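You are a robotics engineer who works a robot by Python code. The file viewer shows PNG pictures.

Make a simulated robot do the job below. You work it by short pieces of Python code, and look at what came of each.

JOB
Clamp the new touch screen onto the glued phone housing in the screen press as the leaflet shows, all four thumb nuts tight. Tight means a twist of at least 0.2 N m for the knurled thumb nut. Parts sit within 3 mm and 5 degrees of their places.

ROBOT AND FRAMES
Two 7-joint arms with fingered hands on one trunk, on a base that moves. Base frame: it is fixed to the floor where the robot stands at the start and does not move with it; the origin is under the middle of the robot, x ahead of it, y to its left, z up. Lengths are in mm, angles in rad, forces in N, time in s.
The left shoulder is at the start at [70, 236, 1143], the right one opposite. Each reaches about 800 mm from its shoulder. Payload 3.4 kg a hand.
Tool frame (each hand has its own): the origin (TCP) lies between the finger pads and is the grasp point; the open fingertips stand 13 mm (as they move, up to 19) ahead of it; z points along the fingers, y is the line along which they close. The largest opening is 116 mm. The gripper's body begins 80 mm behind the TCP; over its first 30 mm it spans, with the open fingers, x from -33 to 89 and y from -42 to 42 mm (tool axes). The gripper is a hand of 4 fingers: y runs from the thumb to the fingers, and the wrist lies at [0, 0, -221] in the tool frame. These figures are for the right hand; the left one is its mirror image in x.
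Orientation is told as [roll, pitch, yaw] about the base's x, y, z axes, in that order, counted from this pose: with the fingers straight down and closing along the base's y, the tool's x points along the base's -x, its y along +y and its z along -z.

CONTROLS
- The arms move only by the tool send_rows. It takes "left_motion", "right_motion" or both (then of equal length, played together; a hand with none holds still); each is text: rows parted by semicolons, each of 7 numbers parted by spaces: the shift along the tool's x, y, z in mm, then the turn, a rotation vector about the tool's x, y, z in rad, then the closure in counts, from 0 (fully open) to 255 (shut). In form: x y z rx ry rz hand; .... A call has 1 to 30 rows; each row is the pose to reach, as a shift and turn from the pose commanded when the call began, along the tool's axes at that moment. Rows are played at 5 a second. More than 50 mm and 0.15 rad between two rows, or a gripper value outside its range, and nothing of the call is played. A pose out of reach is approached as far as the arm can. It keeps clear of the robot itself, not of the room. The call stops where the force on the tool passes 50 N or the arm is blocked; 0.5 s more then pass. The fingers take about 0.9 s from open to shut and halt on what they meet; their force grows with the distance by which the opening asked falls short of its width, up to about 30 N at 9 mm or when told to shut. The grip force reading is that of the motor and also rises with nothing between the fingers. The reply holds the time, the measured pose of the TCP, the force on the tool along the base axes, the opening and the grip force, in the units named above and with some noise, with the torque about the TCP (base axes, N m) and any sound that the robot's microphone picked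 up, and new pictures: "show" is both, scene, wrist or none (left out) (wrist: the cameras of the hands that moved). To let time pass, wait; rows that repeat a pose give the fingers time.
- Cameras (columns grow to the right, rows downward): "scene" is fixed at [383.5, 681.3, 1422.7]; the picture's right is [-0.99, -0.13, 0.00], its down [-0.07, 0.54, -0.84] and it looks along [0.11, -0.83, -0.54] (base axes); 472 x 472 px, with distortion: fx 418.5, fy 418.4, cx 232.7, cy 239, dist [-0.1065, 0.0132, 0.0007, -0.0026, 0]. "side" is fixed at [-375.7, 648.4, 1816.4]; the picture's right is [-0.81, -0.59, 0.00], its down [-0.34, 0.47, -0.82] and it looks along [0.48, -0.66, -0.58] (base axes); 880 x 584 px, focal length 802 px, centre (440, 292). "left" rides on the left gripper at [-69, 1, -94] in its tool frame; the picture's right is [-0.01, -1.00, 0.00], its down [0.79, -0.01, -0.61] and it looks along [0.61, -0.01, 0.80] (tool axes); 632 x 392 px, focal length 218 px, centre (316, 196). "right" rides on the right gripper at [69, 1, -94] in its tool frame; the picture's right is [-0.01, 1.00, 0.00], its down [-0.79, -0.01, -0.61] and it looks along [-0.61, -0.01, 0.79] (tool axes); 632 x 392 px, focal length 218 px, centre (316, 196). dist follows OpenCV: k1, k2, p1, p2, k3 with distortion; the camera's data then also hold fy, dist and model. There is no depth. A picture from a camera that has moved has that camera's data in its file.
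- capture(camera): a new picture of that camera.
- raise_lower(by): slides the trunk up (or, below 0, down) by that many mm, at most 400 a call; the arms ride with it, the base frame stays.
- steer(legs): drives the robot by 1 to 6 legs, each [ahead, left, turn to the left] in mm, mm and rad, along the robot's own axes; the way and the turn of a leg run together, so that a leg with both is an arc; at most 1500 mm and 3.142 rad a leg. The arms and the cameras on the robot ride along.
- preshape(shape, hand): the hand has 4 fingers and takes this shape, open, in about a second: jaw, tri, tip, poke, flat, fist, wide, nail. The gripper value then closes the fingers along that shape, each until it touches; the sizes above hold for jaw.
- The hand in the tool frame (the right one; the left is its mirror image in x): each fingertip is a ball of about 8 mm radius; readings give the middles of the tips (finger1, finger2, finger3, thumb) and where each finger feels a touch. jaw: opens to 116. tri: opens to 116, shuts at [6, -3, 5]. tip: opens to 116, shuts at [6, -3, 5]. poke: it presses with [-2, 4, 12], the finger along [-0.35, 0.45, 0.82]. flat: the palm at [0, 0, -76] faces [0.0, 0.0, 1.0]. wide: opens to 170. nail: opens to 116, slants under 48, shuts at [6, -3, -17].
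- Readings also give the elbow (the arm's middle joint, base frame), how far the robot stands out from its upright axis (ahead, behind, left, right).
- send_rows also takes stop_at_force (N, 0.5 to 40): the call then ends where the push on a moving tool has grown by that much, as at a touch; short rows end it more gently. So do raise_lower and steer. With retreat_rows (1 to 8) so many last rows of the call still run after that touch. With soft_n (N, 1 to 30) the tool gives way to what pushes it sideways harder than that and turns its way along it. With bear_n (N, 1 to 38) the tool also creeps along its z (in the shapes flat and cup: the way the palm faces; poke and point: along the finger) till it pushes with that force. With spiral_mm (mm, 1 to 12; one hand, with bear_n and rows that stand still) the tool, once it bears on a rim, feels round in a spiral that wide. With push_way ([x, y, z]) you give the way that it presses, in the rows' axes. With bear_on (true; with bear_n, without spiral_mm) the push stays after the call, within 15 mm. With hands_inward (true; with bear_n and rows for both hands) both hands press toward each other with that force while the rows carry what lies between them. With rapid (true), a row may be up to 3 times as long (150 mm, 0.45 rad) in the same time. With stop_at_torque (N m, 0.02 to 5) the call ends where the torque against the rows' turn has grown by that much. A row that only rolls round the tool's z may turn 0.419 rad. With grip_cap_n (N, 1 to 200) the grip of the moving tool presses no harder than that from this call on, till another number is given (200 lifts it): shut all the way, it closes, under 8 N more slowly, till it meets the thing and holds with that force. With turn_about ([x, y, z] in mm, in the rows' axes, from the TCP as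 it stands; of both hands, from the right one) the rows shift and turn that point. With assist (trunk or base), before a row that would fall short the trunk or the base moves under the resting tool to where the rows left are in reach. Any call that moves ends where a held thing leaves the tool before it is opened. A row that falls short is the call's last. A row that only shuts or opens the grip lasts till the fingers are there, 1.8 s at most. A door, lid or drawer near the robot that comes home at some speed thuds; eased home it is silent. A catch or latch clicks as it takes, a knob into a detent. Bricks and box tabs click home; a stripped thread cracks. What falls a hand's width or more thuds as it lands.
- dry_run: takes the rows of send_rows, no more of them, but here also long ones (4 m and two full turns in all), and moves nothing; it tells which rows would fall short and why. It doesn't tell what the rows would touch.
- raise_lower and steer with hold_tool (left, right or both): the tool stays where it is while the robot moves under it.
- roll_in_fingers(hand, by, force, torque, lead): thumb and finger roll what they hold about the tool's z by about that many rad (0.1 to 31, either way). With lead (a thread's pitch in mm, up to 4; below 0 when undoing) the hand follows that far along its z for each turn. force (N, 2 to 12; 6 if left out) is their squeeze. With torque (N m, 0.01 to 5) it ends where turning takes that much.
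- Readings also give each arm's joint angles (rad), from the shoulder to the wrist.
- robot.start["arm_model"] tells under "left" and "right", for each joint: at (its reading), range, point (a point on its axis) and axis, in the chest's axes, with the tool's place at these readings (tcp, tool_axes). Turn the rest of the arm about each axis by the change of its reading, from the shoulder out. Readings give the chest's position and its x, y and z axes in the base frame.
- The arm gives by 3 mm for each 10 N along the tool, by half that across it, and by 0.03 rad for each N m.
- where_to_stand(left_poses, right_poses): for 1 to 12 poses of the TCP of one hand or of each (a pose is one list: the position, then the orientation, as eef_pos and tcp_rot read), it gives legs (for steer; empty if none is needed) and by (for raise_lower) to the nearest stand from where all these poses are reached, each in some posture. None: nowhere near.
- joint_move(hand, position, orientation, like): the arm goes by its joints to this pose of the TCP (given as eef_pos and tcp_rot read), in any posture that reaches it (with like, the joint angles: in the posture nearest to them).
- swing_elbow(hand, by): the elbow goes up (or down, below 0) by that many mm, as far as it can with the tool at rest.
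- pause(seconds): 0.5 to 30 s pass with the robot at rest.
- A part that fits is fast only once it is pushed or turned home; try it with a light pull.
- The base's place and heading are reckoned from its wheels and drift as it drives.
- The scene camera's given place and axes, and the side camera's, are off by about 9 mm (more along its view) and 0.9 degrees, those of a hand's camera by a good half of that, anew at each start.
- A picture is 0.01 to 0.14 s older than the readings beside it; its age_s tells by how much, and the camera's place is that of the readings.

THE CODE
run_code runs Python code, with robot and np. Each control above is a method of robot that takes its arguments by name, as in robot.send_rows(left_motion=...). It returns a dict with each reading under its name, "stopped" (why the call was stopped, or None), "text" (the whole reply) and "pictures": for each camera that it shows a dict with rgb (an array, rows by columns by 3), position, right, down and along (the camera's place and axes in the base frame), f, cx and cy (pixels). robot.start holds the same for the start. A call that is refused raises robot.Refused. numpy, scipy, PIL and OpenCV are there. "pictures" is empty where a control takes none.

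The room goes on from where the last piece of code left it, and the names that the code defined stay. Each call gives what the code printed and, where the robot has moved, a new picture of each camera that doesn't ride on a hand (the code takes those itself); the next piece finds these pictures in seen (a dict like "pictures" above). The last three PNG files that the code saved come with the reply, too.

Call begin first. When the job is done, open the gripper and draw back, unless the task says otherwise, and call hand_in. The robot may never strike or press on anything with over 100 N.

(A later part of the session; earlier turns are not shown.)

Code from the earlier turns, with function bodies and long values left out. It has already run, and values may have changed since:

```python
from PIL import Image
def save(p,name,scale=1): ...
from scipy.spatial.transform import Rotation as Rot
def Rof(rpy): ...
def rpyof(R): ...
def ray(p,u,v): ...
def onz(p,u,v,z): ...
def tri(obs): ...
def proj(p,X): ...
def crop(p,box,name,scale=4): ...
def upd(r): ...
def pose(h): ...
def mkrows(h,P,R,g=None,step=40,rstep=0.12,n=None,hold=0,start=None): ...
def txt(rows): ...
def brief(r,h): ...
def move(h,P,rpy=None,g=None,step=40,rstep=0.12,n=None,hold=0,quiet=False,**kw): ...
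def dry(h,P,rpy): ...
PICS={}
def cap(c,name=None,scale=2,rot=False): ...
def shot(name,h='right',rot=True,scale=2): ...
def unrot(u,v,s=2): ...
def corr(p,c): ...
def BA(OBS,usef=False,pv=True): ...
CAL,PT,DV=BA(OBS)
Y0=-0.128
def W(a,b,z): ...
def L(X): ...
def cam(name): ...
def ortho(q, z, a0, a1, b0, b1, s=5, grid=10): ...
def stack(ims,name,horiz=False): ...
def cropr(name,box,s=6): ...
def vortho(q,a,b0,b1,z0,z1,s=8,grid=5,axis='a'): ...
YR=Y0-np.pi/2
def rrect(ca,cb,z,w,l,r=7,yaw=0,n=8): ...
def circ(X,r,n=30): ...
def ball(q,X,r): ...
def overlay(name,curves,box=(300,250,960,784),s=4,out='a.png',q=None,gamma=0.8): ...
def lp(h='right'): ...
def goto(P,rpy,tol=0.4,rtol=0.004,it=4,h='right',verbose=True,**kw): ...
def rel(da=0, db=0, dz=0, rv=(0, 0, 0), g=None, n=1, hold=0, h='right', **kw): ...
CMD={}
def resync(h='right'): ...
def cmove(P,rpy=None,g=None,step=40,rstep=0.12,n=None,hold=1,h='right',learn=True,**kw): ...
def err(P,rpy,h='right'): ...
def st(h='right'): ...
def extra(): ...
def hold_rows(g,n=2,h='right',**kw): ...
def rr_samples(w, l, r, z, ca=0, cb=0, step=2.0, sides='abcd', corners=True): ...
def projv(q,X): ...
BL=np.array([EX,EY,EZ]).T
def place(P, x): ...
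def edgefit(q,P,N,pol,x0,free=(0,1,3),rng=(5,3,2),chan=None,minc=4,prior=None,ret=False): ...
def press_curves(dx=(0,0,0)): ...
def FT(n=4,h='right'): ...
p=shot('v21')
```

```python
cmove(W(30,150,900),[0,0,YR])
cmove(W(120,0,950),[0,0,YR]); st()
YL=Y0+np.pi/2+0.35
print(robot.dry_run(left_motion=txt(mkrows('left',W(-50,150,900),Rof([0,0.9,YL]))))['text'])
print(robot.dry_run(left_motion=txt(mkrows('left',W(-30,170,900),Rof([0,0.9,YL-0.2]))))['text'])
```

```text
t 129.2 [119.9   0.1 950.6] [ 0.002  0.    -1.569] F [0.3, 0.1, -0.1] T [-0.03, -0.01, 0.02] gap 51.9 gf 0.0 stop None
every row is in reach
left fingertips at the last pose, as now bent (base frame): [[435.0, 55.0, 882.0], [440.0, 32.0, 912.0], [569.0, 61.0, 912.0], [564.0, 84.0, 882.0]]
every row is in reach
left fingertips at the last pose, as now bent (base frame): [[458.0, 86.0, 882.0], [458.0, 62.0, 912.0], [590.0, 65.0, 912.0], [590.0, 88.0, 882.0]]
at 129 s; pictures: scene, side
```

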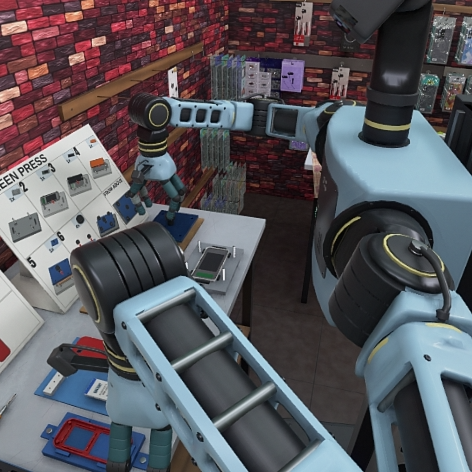

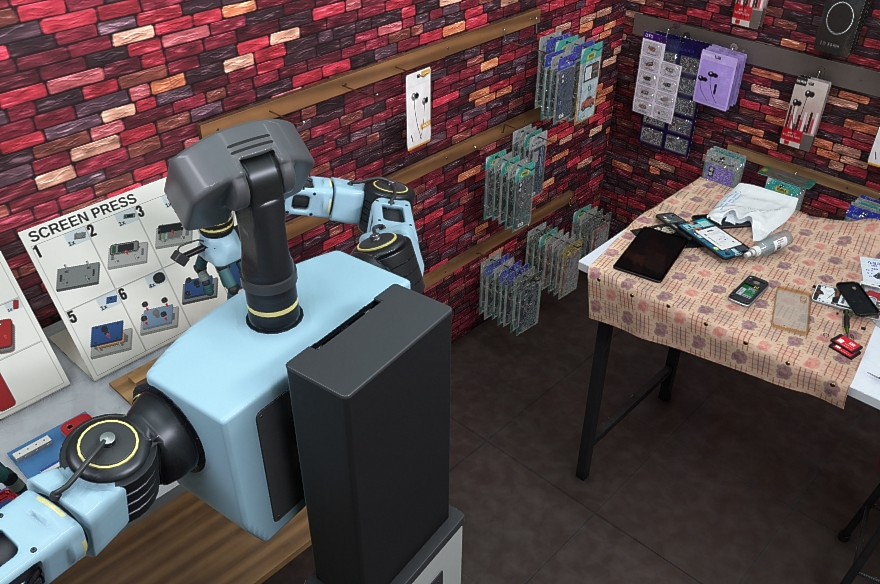

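```python
move('left',W(-50,150,920),[0,0.9,YL],step=30)
move('left',W(-45,135,845),[0,0.9,YL],step=15,stop_at_force=5)
p=shot('l1','left')
cropr('l1',(440,300,860,520),6).save('a.png')
```

```text
left t 133.1 pos [499.4, 60.5, 917.6] rot [0.007, 0.898, 1.796] F [-0.4, 0.2, 0.4] T [-0.01, -0.02, 0.0] gap 115.7 gf 0.1 stopped: None
left t 136.6 pos [505.4, 48.3, 847.5] rot [-0.009, 0.9, 1.785] F [0.1, 0.1, -0.1] T [0.01, 0.01, 0.01] gap 115.7 gf 0.1 stopped: None
at 137 s; pictures: scene, side, l1.png, a.png
```

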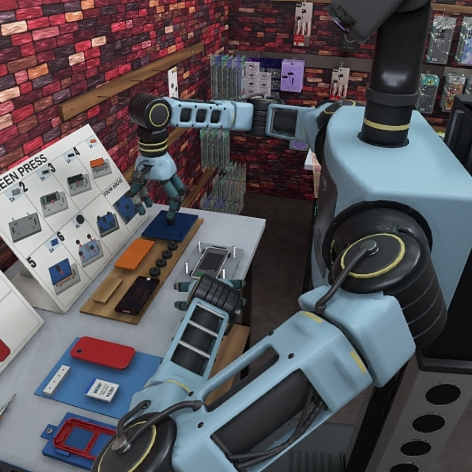

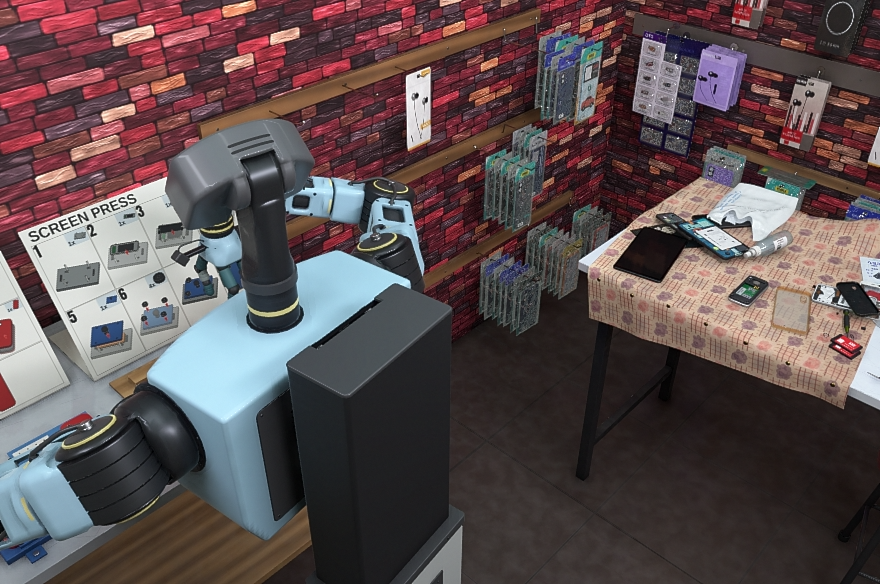

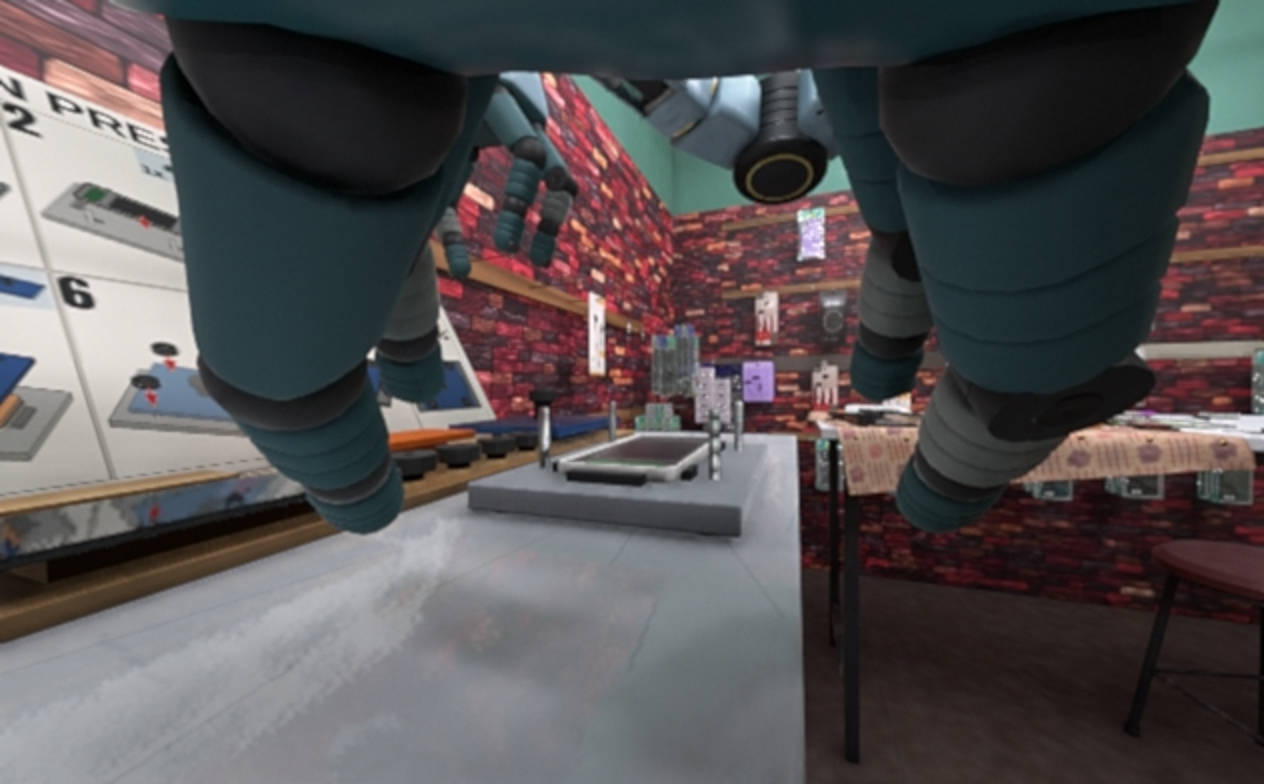

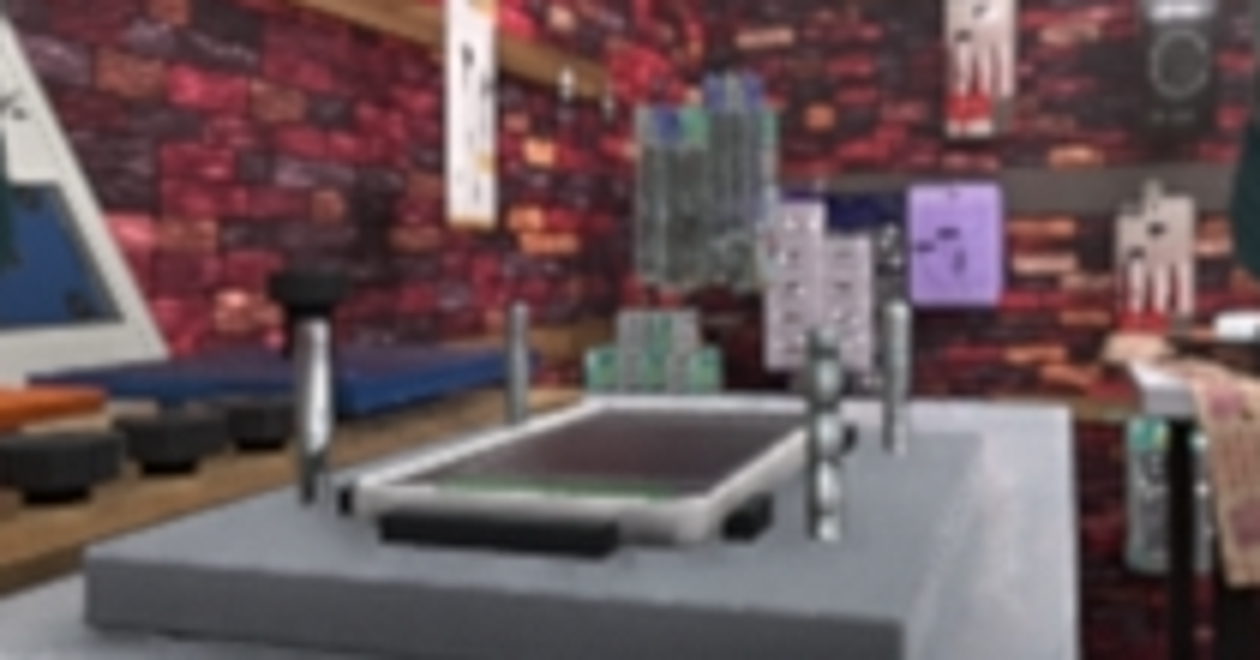

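```python
PICS['tmp']['tcp']=PICS['v21']['tcp'];PICS['tmp']['R']=PICS['v21']['R']
def fixedcam(name):
    # camera pose from TCP reading and mean mount
    p=PICS[name]; q=dict(p); q['position']=p['tcp']+p['R']@MT; A=p['R']@MR; q['right'],q['down'],q['along']=A.T
    return corr(q,CAL)
vs=[v for v in PICS if v.startswith('v')]
MT=np.mean([PICS[v]['R'].T@(PICS[v]['position']-PICS[v]['tcp']) for v in vs],0)
MR=Rot.from_matrix([PICS[v]['R'].T@np.array([PICS[v]['right'],PICS[v]['down'],PICS[v]['along']]).T for v in vs]).mean().as_matrix()
print(MT,np.std([PICS[v]['R'].T@(PICS[v]['position']-PICS[v]['tcp']) for v in vs],0))
# patch edges from v13 at floor height
q=fixedcam('v13'); 
P,N=rr_samples(58.6,123.8,8,0); xh,s=edgefit(q,P,N,-1,[190,149,822,0,0,0]); print(xh,s)
def fit_rect(q,x0,w,l,cb,z,r,pol,chan=None):
    out={}
    for sd in 'abcd':
        P,N=rr_samples(w,l,r,z,cb=cb,sides=sd,step=1.0)
        x,s=edgefit(q,P,N,pol,x0,free=(0,) if sd in 'ac' else (1,),rng=(6,3,2),chan=chan); out[sd]=x[0 if sd in 'ac' else 1]-x0[0 if sd in 'ac' else 1]
    return w+out['a']-out['c'],l+out['b']-out['d'],(out['a']+out['c'])/2,cb+(out['b']+out['d'])/2
G=fit_rect(q,xh,39,14,47,-3,3,1,chan=(1,0,0)); Bt=fit_rect(q,xh,43,69,-6,-3,3,1); print(G,Bt)
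Pg,Ng=rr_samples(G[0],G[1],3,-3,ca=G[2],cb=G[3],step=1);Pb,Nb=rr_samples(Bt[0],Bt[1],3,-3,ca=Bt[2],cb=Bt[3])
HP,HN=np.r_[Pg,Pb],np.r_[Ng,Nb]
for v,x0 in (('v13',xh),('v14',[192,148.6,822,0,0,0]),('v17',[0,-.5,825,0,0,0]),('v18',[-.7,0,823,0,0,0]),('v19',[.9,1.2,823,0,0,0]),('tmp',[0,0,822,0,0,0]),('v21',[0,0,819,0,0,0]),('v22',[-2,0,819,0,0,0]),('v23',[0,0,819,0,0,0]),('v24',[0,0,819,0,0,0])):
    q=fixedcam(v)
    x,s=edgefit(q,HP,HN,1,x0,chan=(1,0,0)); x,s=edgefit(q,HP,HN,1,x,free=(0,1,2,3),chan=(1,0,0),rng=(3,2));x6,s6=edgefit(q,HP,HN,1,x,free=(0,1,2,3,4),chan=(1,0,0),rng=(2,2))
    print(v,x[:4].round(3),s,'| 5dof',x6.round(3),s6,'tcp',L(PICS[v]['tcp']).round(1))
```

```text
[ 69.63074096   0.85294467 -94.56333151] [0.7514475  0.7944255  0.87060196]
[189.66489993 148.6196109  822.          -0.00158809   0.           0.        ] (150, 150, 0.6)
(np.float64(39.8715454885062), np.float64(13.842907865953322), np.float64(-0.18160942257667045), np.float64(46.124946049027315)) (np.float64(43.75207354757066), np.float64(69.38248334804447), np.float64(-0.17284064726160864), np.float64(-6.56196852931042))
v13 [189.671 148.616 821.987  -0.001] (182, 182, 0.05) | 5dof [189.671 148.615 821.985  -0.001  -0.      0.   ] (182, 182, 0.05) tcp [191.2 148.4 826.5]
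v14 [192.044 148.201 822.157  -0.01 ] (182, 182, 0.15) | 5dof [192.043 148.252 822.26   -0.01    0.004   0.   ] (182, 182, 0.13) tcp [191.6 148.2 826.5]
v17 [ -0.178  -0.668 824.361  -0.003] (182, 182, 0.15) | 5dof [ -0.178  -0.592 824.524  -0.003   0.007   0.   ] (182, 182, 0.14) tcp [ -0.7  -0.7 828.8]
v18 [ -0.816  -0.114 823.462   0.   ] (182, 182, 0.1) | 5dof [ -0.814  -0.205 823.299   0.     -0.007   0.   ] (182, 182, 0.08) tcp [ -1.4  -0.4 827.6]
v19 [  0.75    1.011 822.78   -0.002] (182, 182, 0.19) | 5dof [  0.747   1.134 823.031  -0.002   0.01    0.   ] (182, 182, 0.13) tcp [  0.2   1.1 827.3]
tmp [  0.047   0.16  822.245  -0.   ] (182, 182, 0.14) | 5dof [  0.046   0.238 822.422  -0.      0.007   0.   ] (182, 182, 0.14) tcp [ -0.5   0.1 826.7]
v21 [ -0.089   0.221 820.102   0.002] (182, 182, 0.1) | 5dof [ -0.089   0.222 820.103   0.002   0.      0.   ] (182, 182, 0.1) tcp [ -0.5   0.1 826.7]
v22 [ -1.389   0.26  820.838   0.001] (182, 182, 0.13) | 5dof [ -1.389   0.256 820.823   0.001  -0.      0.   ] (182, 182, 0.13) tcp [ -0.6  -0.5 879.8]
v23 [ -0.639   0.78  820.498   0.   ] (182, 182, 0.16) | 5dof [ -0.631   1.382 821.057   0.      0.007   0.   ] (182, 182, 0.14) tcp [  1.   91.7 879.8]
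v24 [ -0.933   0.99  821.093  -0.003] (182, 182, 0.15) | 5dof [ -0.926   1.019 821.075  -0.004  -0.003   0.   ] (182, 182, 0.15) tcp [-27.5  15.7 894.6]
at 137 s; pictures: none, as the robot has not moved
```

```python
move('left',W(-25,72,845),[0,0.98,YL],step=15,stop_at_force=4)
p=shot('l2','left')
cropr('l2',(420,350,840,570),7).save('a.png')
```

```text
left t 140.3 pos [514.2, -18.2, 844.5] rot [0.011, 0.983, 1.803] F [0.3, 1.4, -0.4] T [-0.01, 0.01, -0.01] gap 115.7 gf 0.0 stopped: None
at 141 s; pictures: scene, side, l2.png, a.png
```

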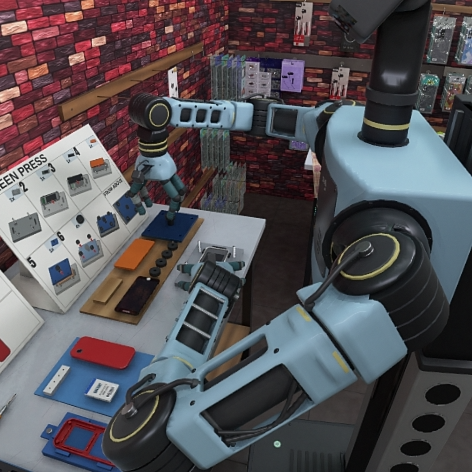

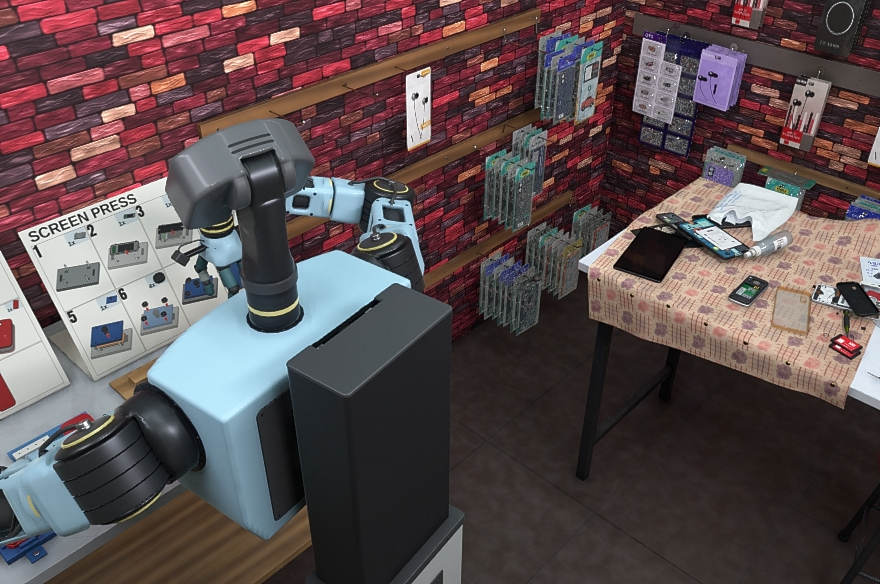

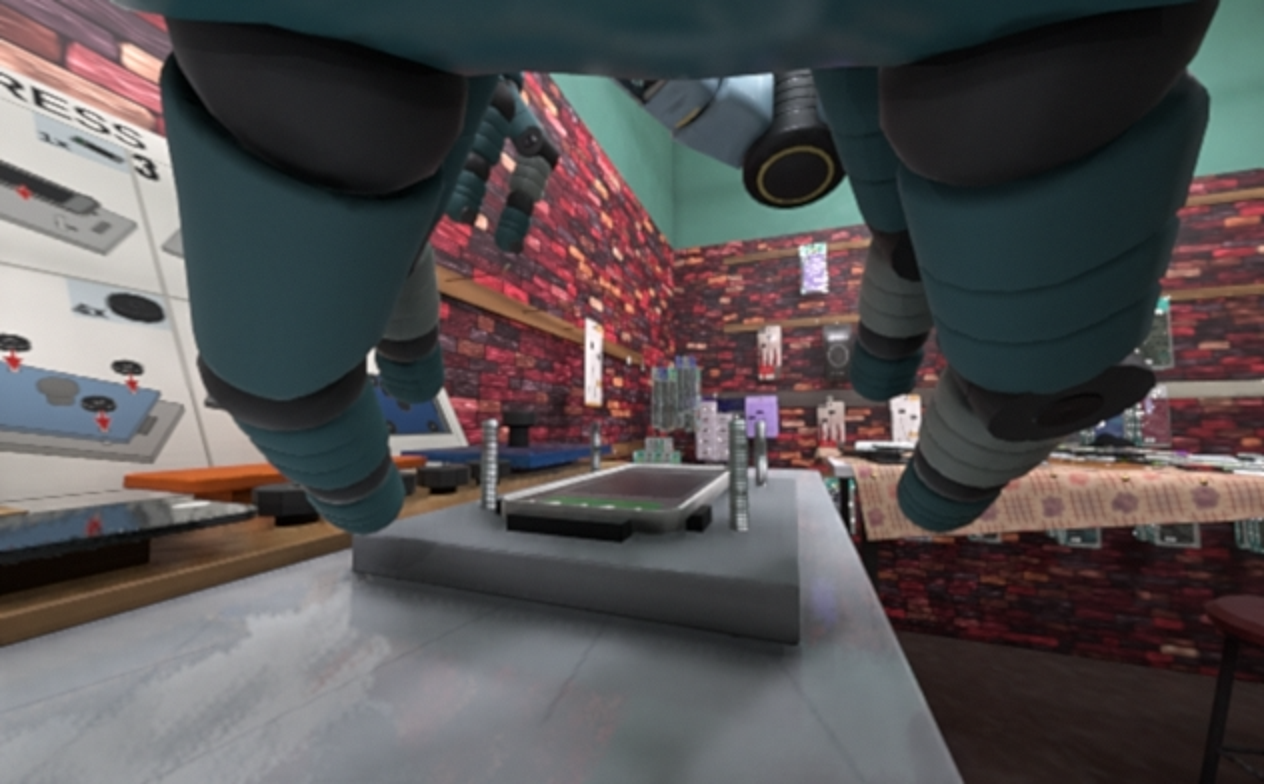

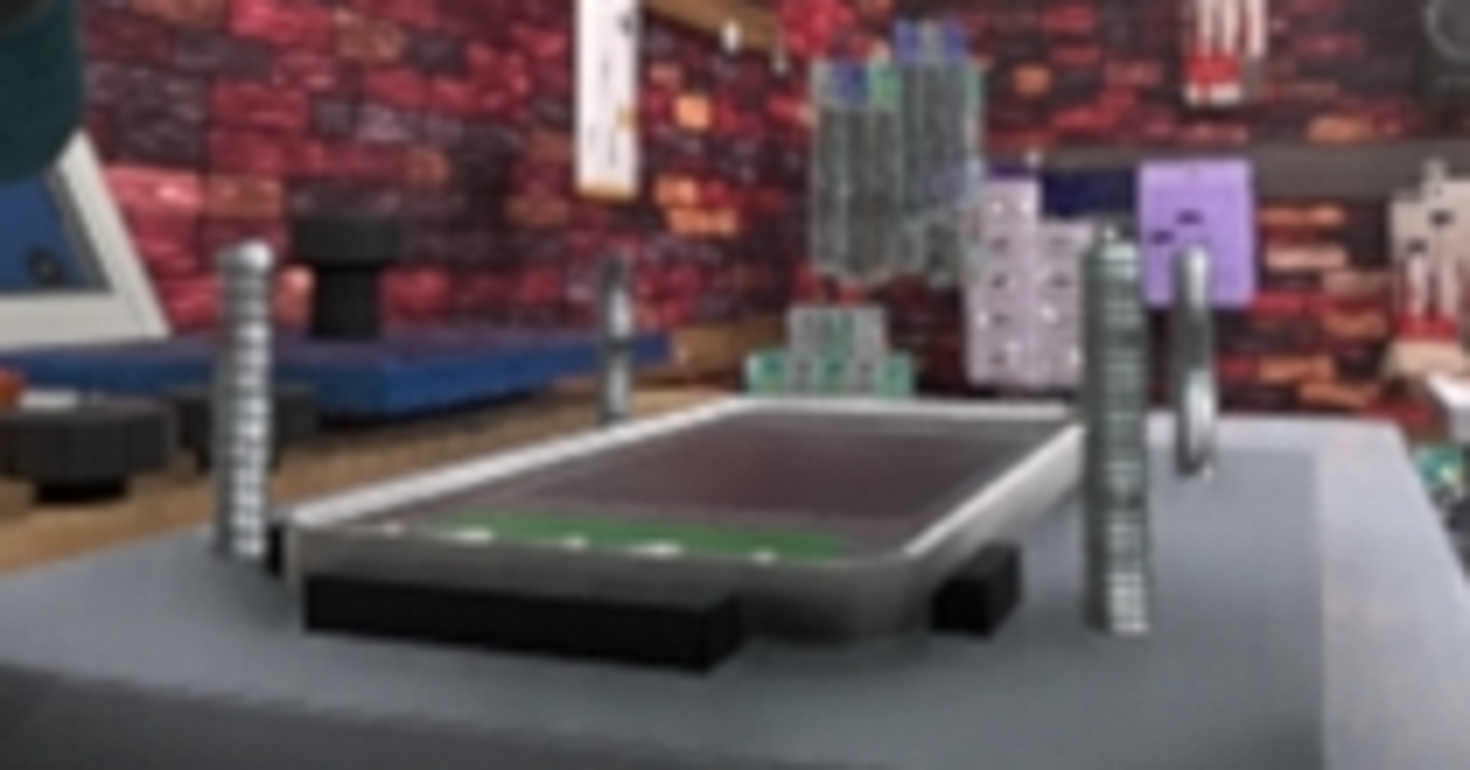

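```python
move('left',W(-45,135,880),[0,0.9,YL],step=20)
move('left',W(-80,270,920),[0,0.9,YL],step=30)
cmove(W(116.5,148.8,900),[0,0,YR],g=110)
cmove(W(116.5,148.8,860),[0,0,YR],step=15); st()
cmove(W(116.5,148.8,845),[0,0,YR],step=8); st()
shot('v27')
q=fixedcam('v27')
P,N=rr_samples(54,119.5,6,0)
print(edgefit(q,P,N,1,[116.5,148.8,817.3,0,0,0]))
print(fit_rect(q,edgefit(q,P,N,1,[116.5,148.8,817.3,0,0,0])[0],54,119.5,0,0,6,1))
```

```text
left t 142.0 pos [503.9, 46.5, 881.4] rot [0.0, 0.9, 1.793] F [-0.3, -0.7, 0.1] T [-0.02, 0.02, -0.01] gap 115.7 gf 0.1 stopped: None
left t 143.2 pos [492.0, 122.4, 902.8] rot [-0.002, 0.9, 1.799] F [-0.9, 0.6, -0.6] T [0.03, 0.02, -0.01] gap 115.7 gf 0.0 stopped: None
t 145.9 [117.  150.3 859.9] [-0.001  0.    -1.568] F [-0.2, -0.1, 0.3] T [-0.01, -0.01, -0.02] gap 64.5 gf 0.1 stop None
t 146.7 [117.1 149.8 845.3] [ 0.001  0.    -1.568] F [-0.6, 0.3, 0.2] T [0.02, 0.01, 0.0] gap 64.5 gf 0.1 stop None
(array([116.98763922, 148.91696574, 817.3       ,  -0.000494  ,   0.        ,   0.        ]), (148, 150, 0.23))
(np.float64(54.28132996120367), np.float64(118.76712753898707), np.float64(0.013634297718517985), np.float64(0.32520059851047733))
at 147 s; pictures: scene, side, v27.png
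```

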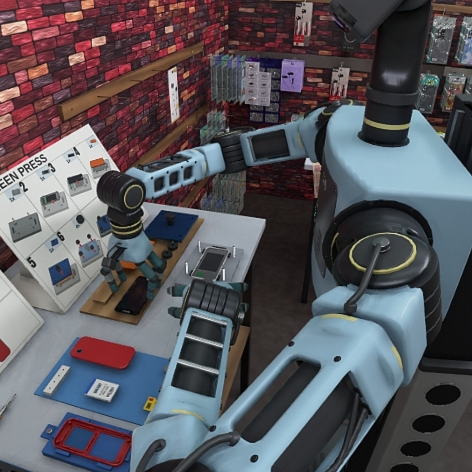

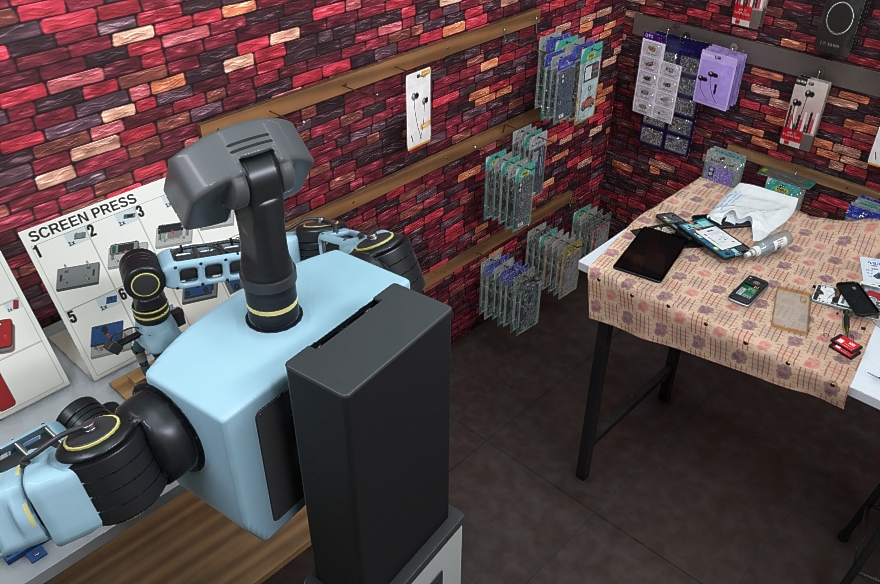

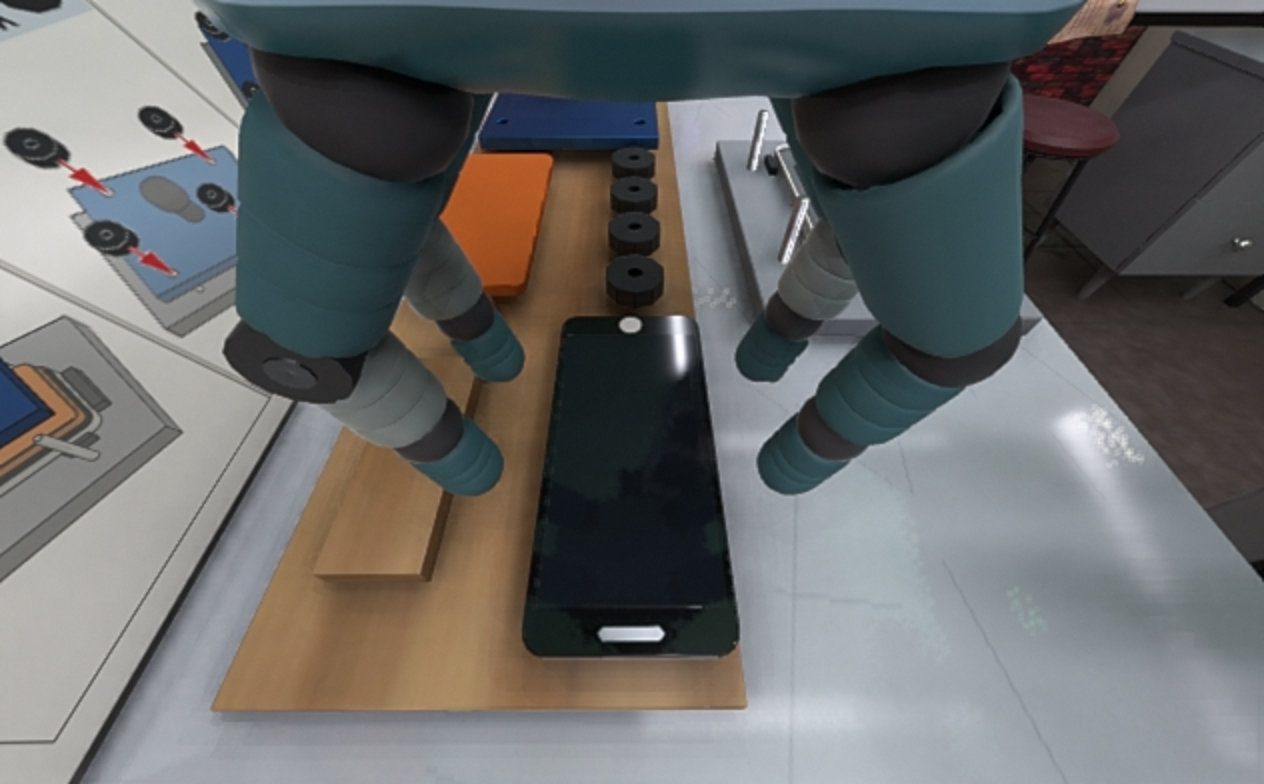

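```python
def fine(P,rpy,tol=(0.6,0.6,0.4),rtol=0.005,tries=12,dither=(0,0,1.6),**kw):
    for i in range(tries):
        r=cmove(P,rpy,**kw); e,er=err(P,rpy)
        if r['stopped']: print('stopped',r['stopped']); break
        if (np.abs(e)<tol).all() and np.abs(er).max()<rtol: break
        if i<tries-1: cmove(P+BL@np.array(dither),rpy,hold=0)
    print('fine',i,e.round(2),er.round(4)); return r
cmove(W(117,148.9,832),[0,0,YR],step=6); st()
fine(W(117,148.9,823.4),[0,0,YR],tol=(0.8,0.8,0.4),stop_at_force=3); st()
shot('v28')
hold_rows(255,4,grip_cap_n=5); st(); extra()
shot('v29')
P=CMD['right'][0].copy()
cmove(P+[0,0,12],n=4); st(); extra()
shot('v30')
```

```text
t 148.6 [119.5 149.2 832.4] [ 0.001  0.    -1.568] F [0.0, 0.3, -0.3] T [-0.02, 0.01, 0.04] gap 64.5 gf 0.1 stop None
fine 1 [ 0.18 -0.23  0.  ] [ 0.     -0.001   0.0028]
t 150.8 [117.2 148.7 823.4] [ 0.001  0.    -1.568] F [0.1, -0.6, 0.0] T [-0.05, 0.0, -0.02] gap 64.5 gf 0.0 stop None
t 152.7 [117.1 149.8 822.6] [ 0.001  0.    -1.568] F [0.4, -0.5, 0.4] T [-0.01, 0.0, 0.0] gap 50.2 gf 5.3 stop None
   | right_mean force: [0.11, -0.02, -0.11]
   | right_fingertips: [[19.1, 34.2, 4.3], [-19.5, 33.9, 4.9], [-18.4, -32.6, 5.1], [19.1, -32.8, 4.5]]
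   | right_touch: [[19.0, 28.5, 4.9], [-18.8, 27.9, 4.9], [-19.4, -26.6, 4.9], [19.3, -27.1, 4.2]]
   | right joints allow a turn about the tool's z of: [2.094, -4.189]
t 154.5 [116.9 148.5 835.3] [ 0.001  0.    -1.568] F [-0.1, 0.7, -0.3] T [0.02, 0.0, 0.03] gap 50.2 gf 5.0 stop None
   | right_fingertips: [[19.1, 34.2, 4.3], [-19.5, 33.9, 4.9], [-18.4, -32.6, 5.1], [19.1, -32.8, 4.5]]
   | right_touch: [[19.0, 27.5, 5.1], [-19.3, 27.8, 4.5], [-19.1, -27.8, 4.1], [18.7, -26.5, 5.8]]
   | right joints allow a turn about the tool's z of: [2.094, -4.189]
at 155 s; pictures: scene, side, v28.png, v29.png, v30.png
```

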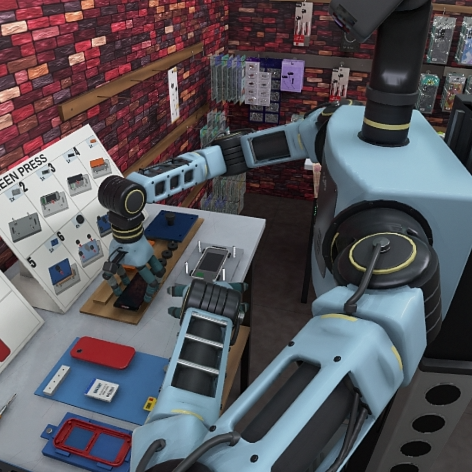

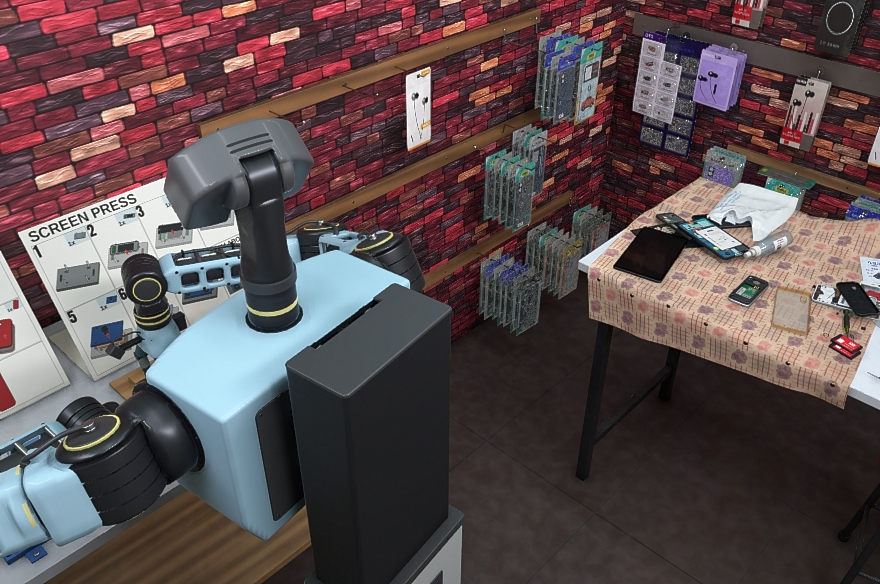

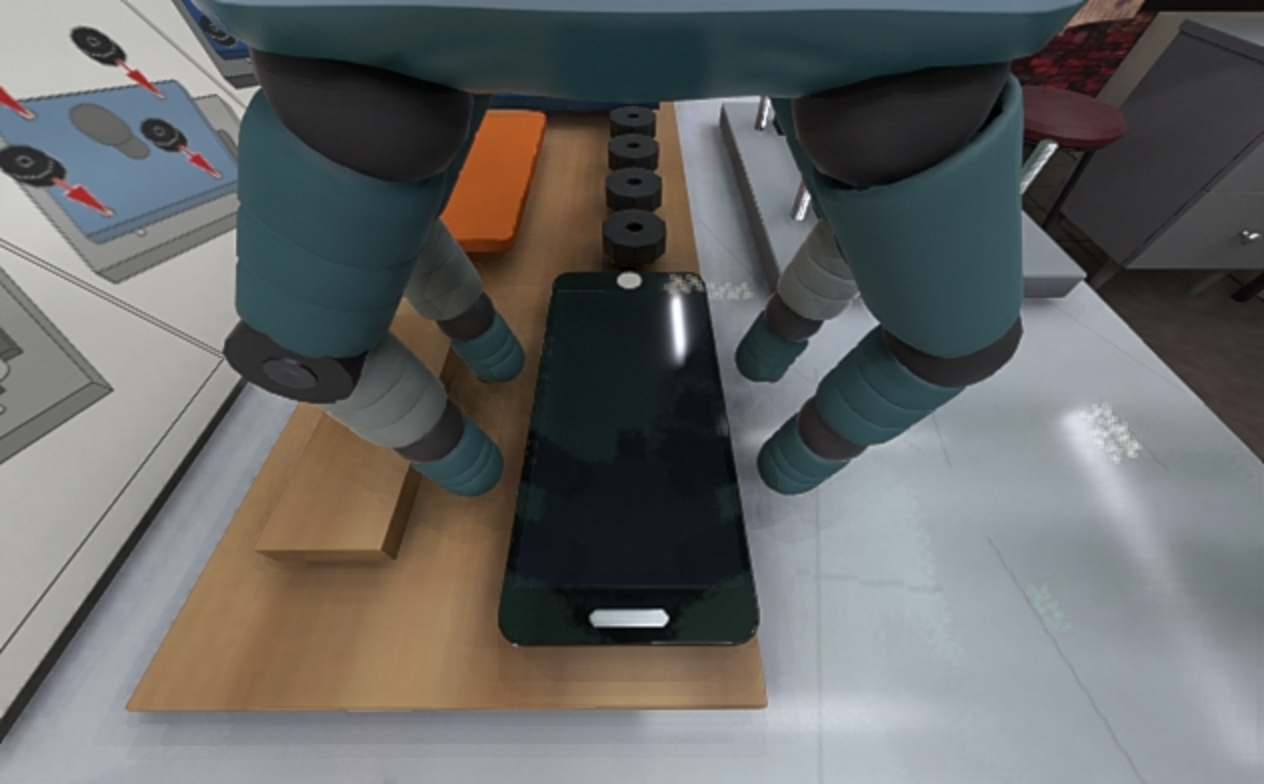

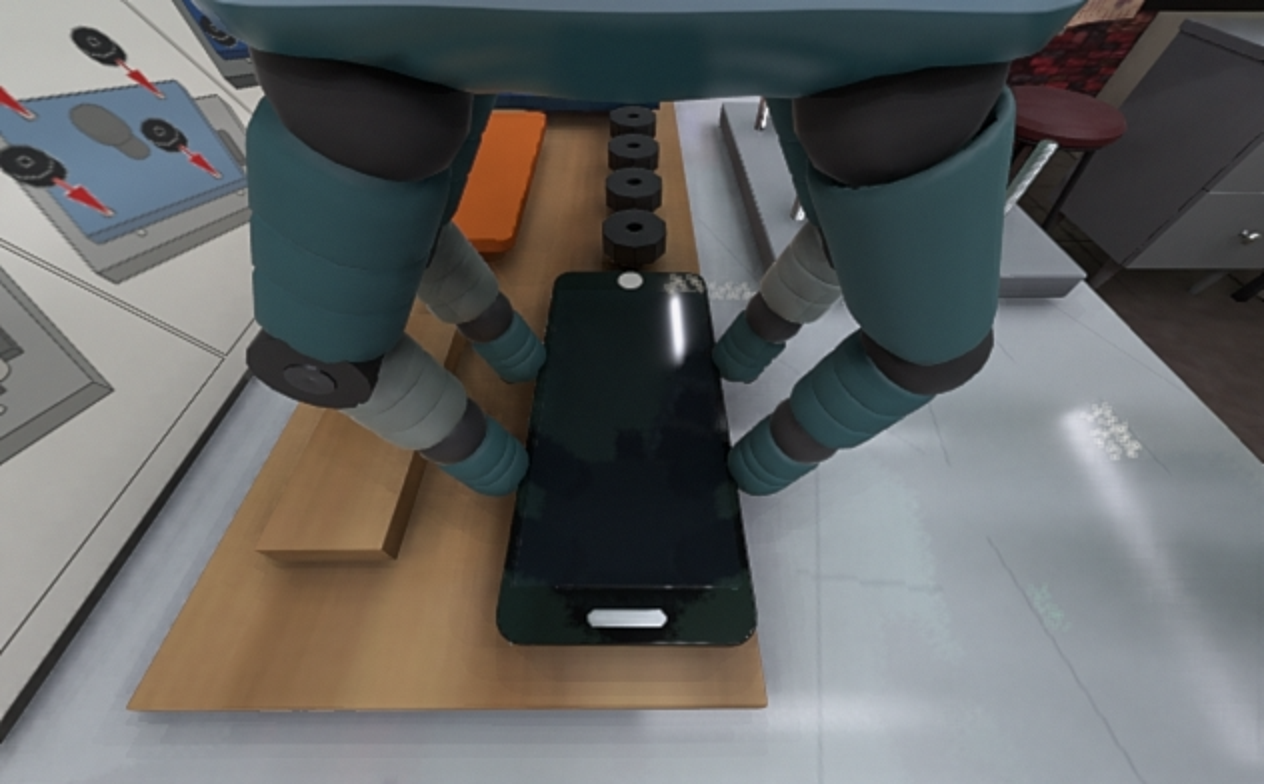

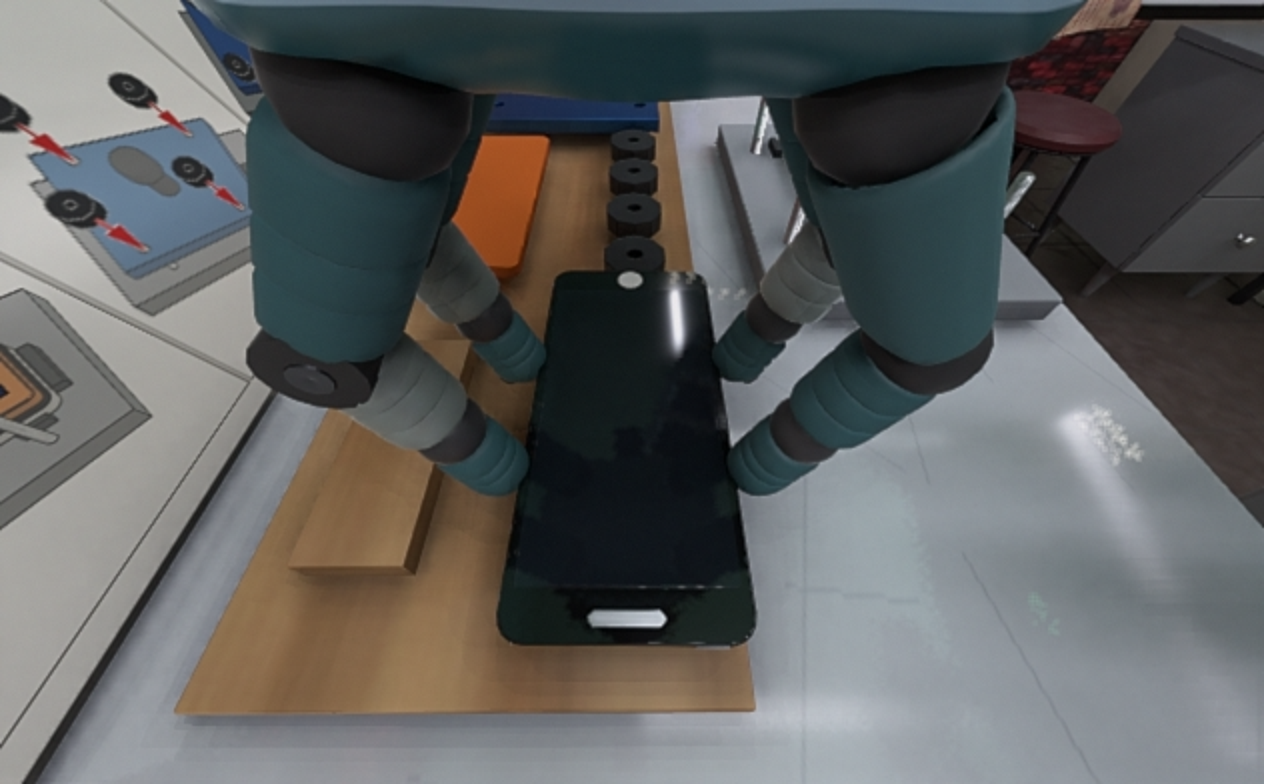

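```python
def seg(p0,p1,n,step=1.0):
    p0,p1=np.array(p0,float),np.array(p1,float); k=max(2,int(np.linalg.norm(p1-p0)/step))
    return np.linspace(p0,p1,k),np.tile(np.array(n,float),(k,1))
def cat(*s): return np.concatenate([x[0] for x in s]),np.concatenate([x[1] for x in s])
zs=815.0
SEG={}
for sa in (1,-1):
    SEG['sn%d'%sa]=seg((sa*35,39,zs),(sa*35,51,zs),(sa,0,0),0.6)
    SEG['sf%d'%sa]=seg((sa*35,-39,zs),(sa*35,-51,zs),(sa,0,0),1)
    SEG['sfe%d'%sa]=seg((sa*32.5,-53,zs),(sa*34.3,-53,zs),(0,-1,0),0.3)
    SEG['sne%d'%sa]=seg((sa*32.5,37,zs),(sa*34.3,37,zs),(0,-1,0),0.3)
    SEG['en%d'%sa]=seg((sa*18,64.5,zs),(sa*18,68,zs),(sa,0,0),0.5)
SEG['eno']=seg((-16,69.5,zs),(16,69.5,zs),(0,1,0),1.5)
SEG['far']=seg((-40,-84.6,810.7),(40,-84.6,810.7),(0,-1,0),4)
PP,PN=cat(*SEG.values())
for v in ('v17','v19','v21','v22'):
    q=fixedcam(v); x,r=edgefit(q,PP,PN,1,[-1.4 if v=='v22' else 0,0,0,0,0,0],free=(0,1,2,3),rng=(4,2,2),ret=True)
    i=0;o={}
    for k in SEG: n=len(SEG[k][0]); o[k]=round(float(np.nanmedian(r[i:i+n])),2); i+=n
    print(v,x[:4].round(3),o)
q=fixedcam('v21')
for z in (819,820):
    print(z,'outer',np.round(fit_rect(q,[-0.09,0.22,z,0.002,0,0],58.6,123.8,0,0,8,-1),2),'inner',np.round(fit_rect(q,[-0.09,0.22,z,0.002,0,0],55,120,0,0,8,1),2))
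P,N=rr_samples(54,119.2,6,0)
for v in ('v27','v28','v7','v11'):
    q=fixedcam(v); x=edgefit(q,P,N,1,[117.3,148.8,817.3,0,0,0])[0]; print(v,x[:4].round(3),np.round(fit_rect(q,x,54,119.2,0,0,6,1),2))
cropr('v21',(480,560,790,720),9).save('a.png')
```

```text
v17 [ 0.13   0.089  1.997 -0.001] {'sn1': -0.13, 'sf1': 0.06, 'sfe1': -0.65, 'sne1': -2.3, 'en1': 0.62, 'sn-1': -0.15, 'sf-1': 0.15, 'sfe-1': -0.46, 'sne-1': -2.21, 'en-1': 0.53, 'eno': -0.03, 'far': 0.75}
code38:20: RuntimeWarning: All-NaN slice encountered
  for k in SEG: n=len(SEG[k][0]); o[k]=round(float(np.nanmedian(r[i:i+n])),2); i+=n
v19 [0.666 0.468 1.897 0.001] {'sn1': -0.17, 'sf1': 0.1, 'sfe1': -0.84, 'sne1': -2.32, 'en1': 0.47, 'sn-1': -0.16, 'sf-1': 0.11, 'sfe-1': -0.59, 'sne-1': nan, 'en-1': 0.73, 'eno': 0.0, 'far': 0.61}
v21 [ 0.193 -0.137  1.521  0.002] {'sn1': -0.19, 'sf1': 0.18, 'sfe1': -0.53, 'sne1': nan, 'en1': 0.46, 'sn-1': -0.16, 'sf-1': 0.11, 'sfe-1': -0.62, 'sne-1': nan, 'en-1': 0.67, 'eno': -0.0, 'far': 0.69}
v22 [-1.14  -0.109  1.74   0.   ] {'sn1': -0.08, 'sf1': 0.02, 'sfe1': -0.92, 'sne1': -1.84, 'en1': 0.52, 'sn-1': -0.13, 'sf-1': 0.06, 'sfe-1': -1.0, 'sne-1': -2.24, 'en-1': 0.47, 'eno': -0.03, 'far': 0.32}
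819 outer [ 58.56 123.82  -0.27  -0.48] inner [ 55.34 120.23  -0.65  -0.51]
820 outer [ 57.98 122.6   -0.28   0.23] inner [ 54.79 119.05  -0.65   0.19]
v27 [116.986 149.065 817.3    -0.   ] [ 54.28 118.77   0.02   0.18]
v28 [117.496 149.45  817.3    -0.001] [ 54.02 118.07   0.     0.55]
v7 [117.216 149.499 817.3    -0.   ] [ 54.12 118.75   0.     0.16]
v11 [117.717 148.348 817.3     0.001] [ 54.42 118.54   0.06   0.31]
at 155 s; pictures: a.png
```

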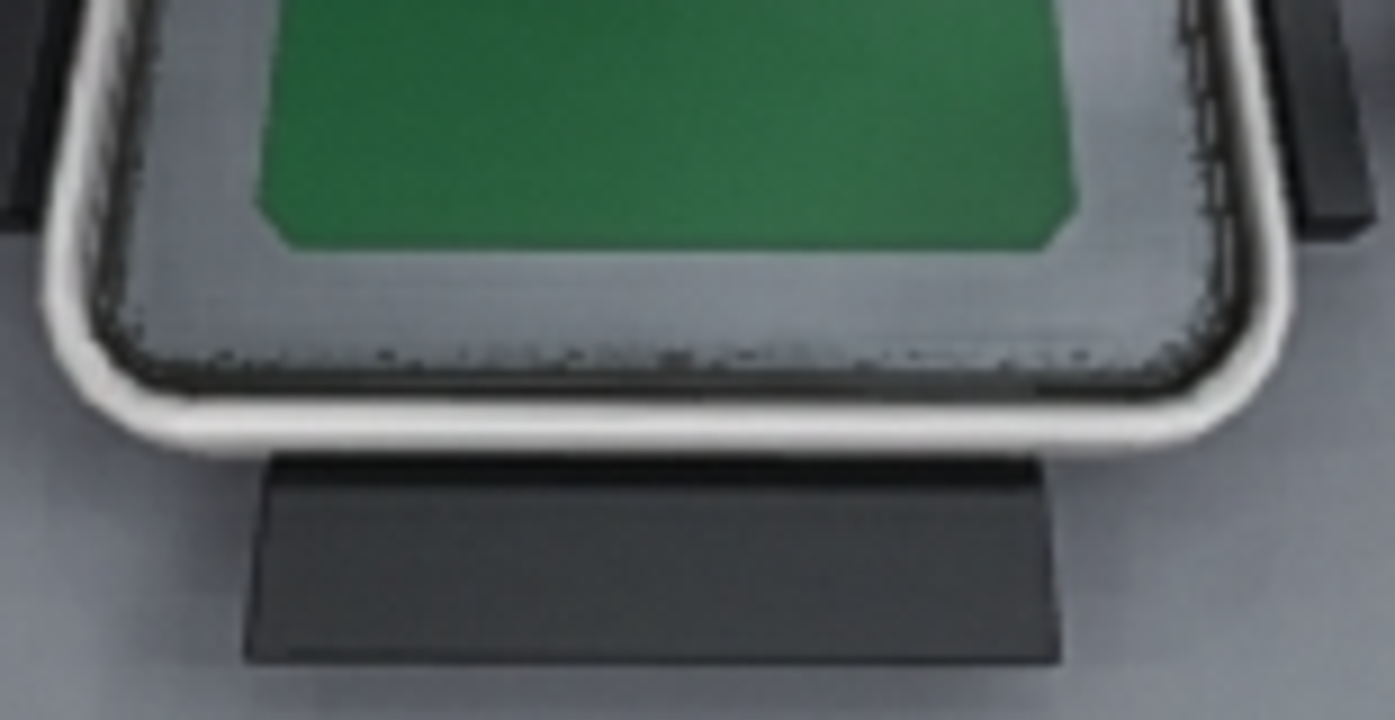

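```python
for k in ('sne1','sne-1'): SEG.pop(k)
PP,PN=cat(*SEG.values())
q=fixedcam('v21'); X21=edgefit(q,PP,PN,1,[0,0,1.5,0,0,0],free=(0,1,2,3),rng=(4,2,2))[0]; print(X21)
def nomcam(p,tcp,R):
    q=dict(p); q['position']=tcp+R@MT; q['right'],q['down'],q['along']=(R@MR).T; return corr(q,CAL)
RN=Rof([0,0,YR])
def inhand(p,w,l,dz,x0=(0,0,0),sides='abcd',**kw):
    q=nomcam(p,W(0,0,900),RN); P,N=rr_samples(w,l,6,0,sides=sides,step=1.5)
    x,s=edgefit(q,P,N,kw.pop('pol',1),[x0[0],x0[1],900-dz,x0[2],0,0],**kw); return x-[0,0,900,0,0,0],s
cmove(W(117,148.9,880),[0,0,YR],step=15)
cmove(W(40,120,880),[0,0,YR],step=25)
p=shot('v31')
for v in ('v29','v30','v31'):
    print(v,inhand(PICS[v],54.1,118.6,5.5),inhand(PICS[v],54.1,118.6,5.5,free=(0,1,2,3))[0].round(3),inhand(PICS[v],54.1,118.6,5.5,free=(0,1,2,3,4))[0].round(3))
cmove(W(0,0,875),[0,0,YR],step=25)
cmove(W(0,0,842),[0,0,YR],step=10); st()
shot('v32')
```

```text
[ 0.19325864 -0.13725103  1.52055953  0.00156973  0.          0.        ]
v29 (array([ 0.50303565,  0.05025168, -5.5       , -0.01150079,  0.        ,  0.        ]), (175, 198, 0.14)) [ 0.501  0.039 -5.558 -0.011  0.     0.   ] [ 0.504  0.058 -5.495 -0.011  0.003  0.   ]
v30 (array([ 0.52939654, -0.02201518, -5.5       , -0.01052729,  0.        ,  0.        ]), (185, 198, 0.13)) [ 0.53  -0.02  -5.487 -0.011  0.     0.   ] [ 0.528 -0.047 -5.526 -0.01  -0.004  0.   ]
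v31 (array([ 0.50163208,  0.04532345, -5.5       , -0.01078951,  0.        ,  0.        ]), (188, 198, 0.14)) [ 0.502  0.045 -5.5   -0.011  0.     0.   ] [ 0.504  0.018 -5.592 -0.011 -0.004  0.   ]
t 161.7 [ -1.1  -0.4 841.8] [-0.004 -0.001 -1.577] F [-1.0, 0.7, 0.1] T [0.01, 0.03, 0.03] gap 50.2 gf 4.8 stop None
at 162 s; pictures: scene, side, v31.png, v32.png
```

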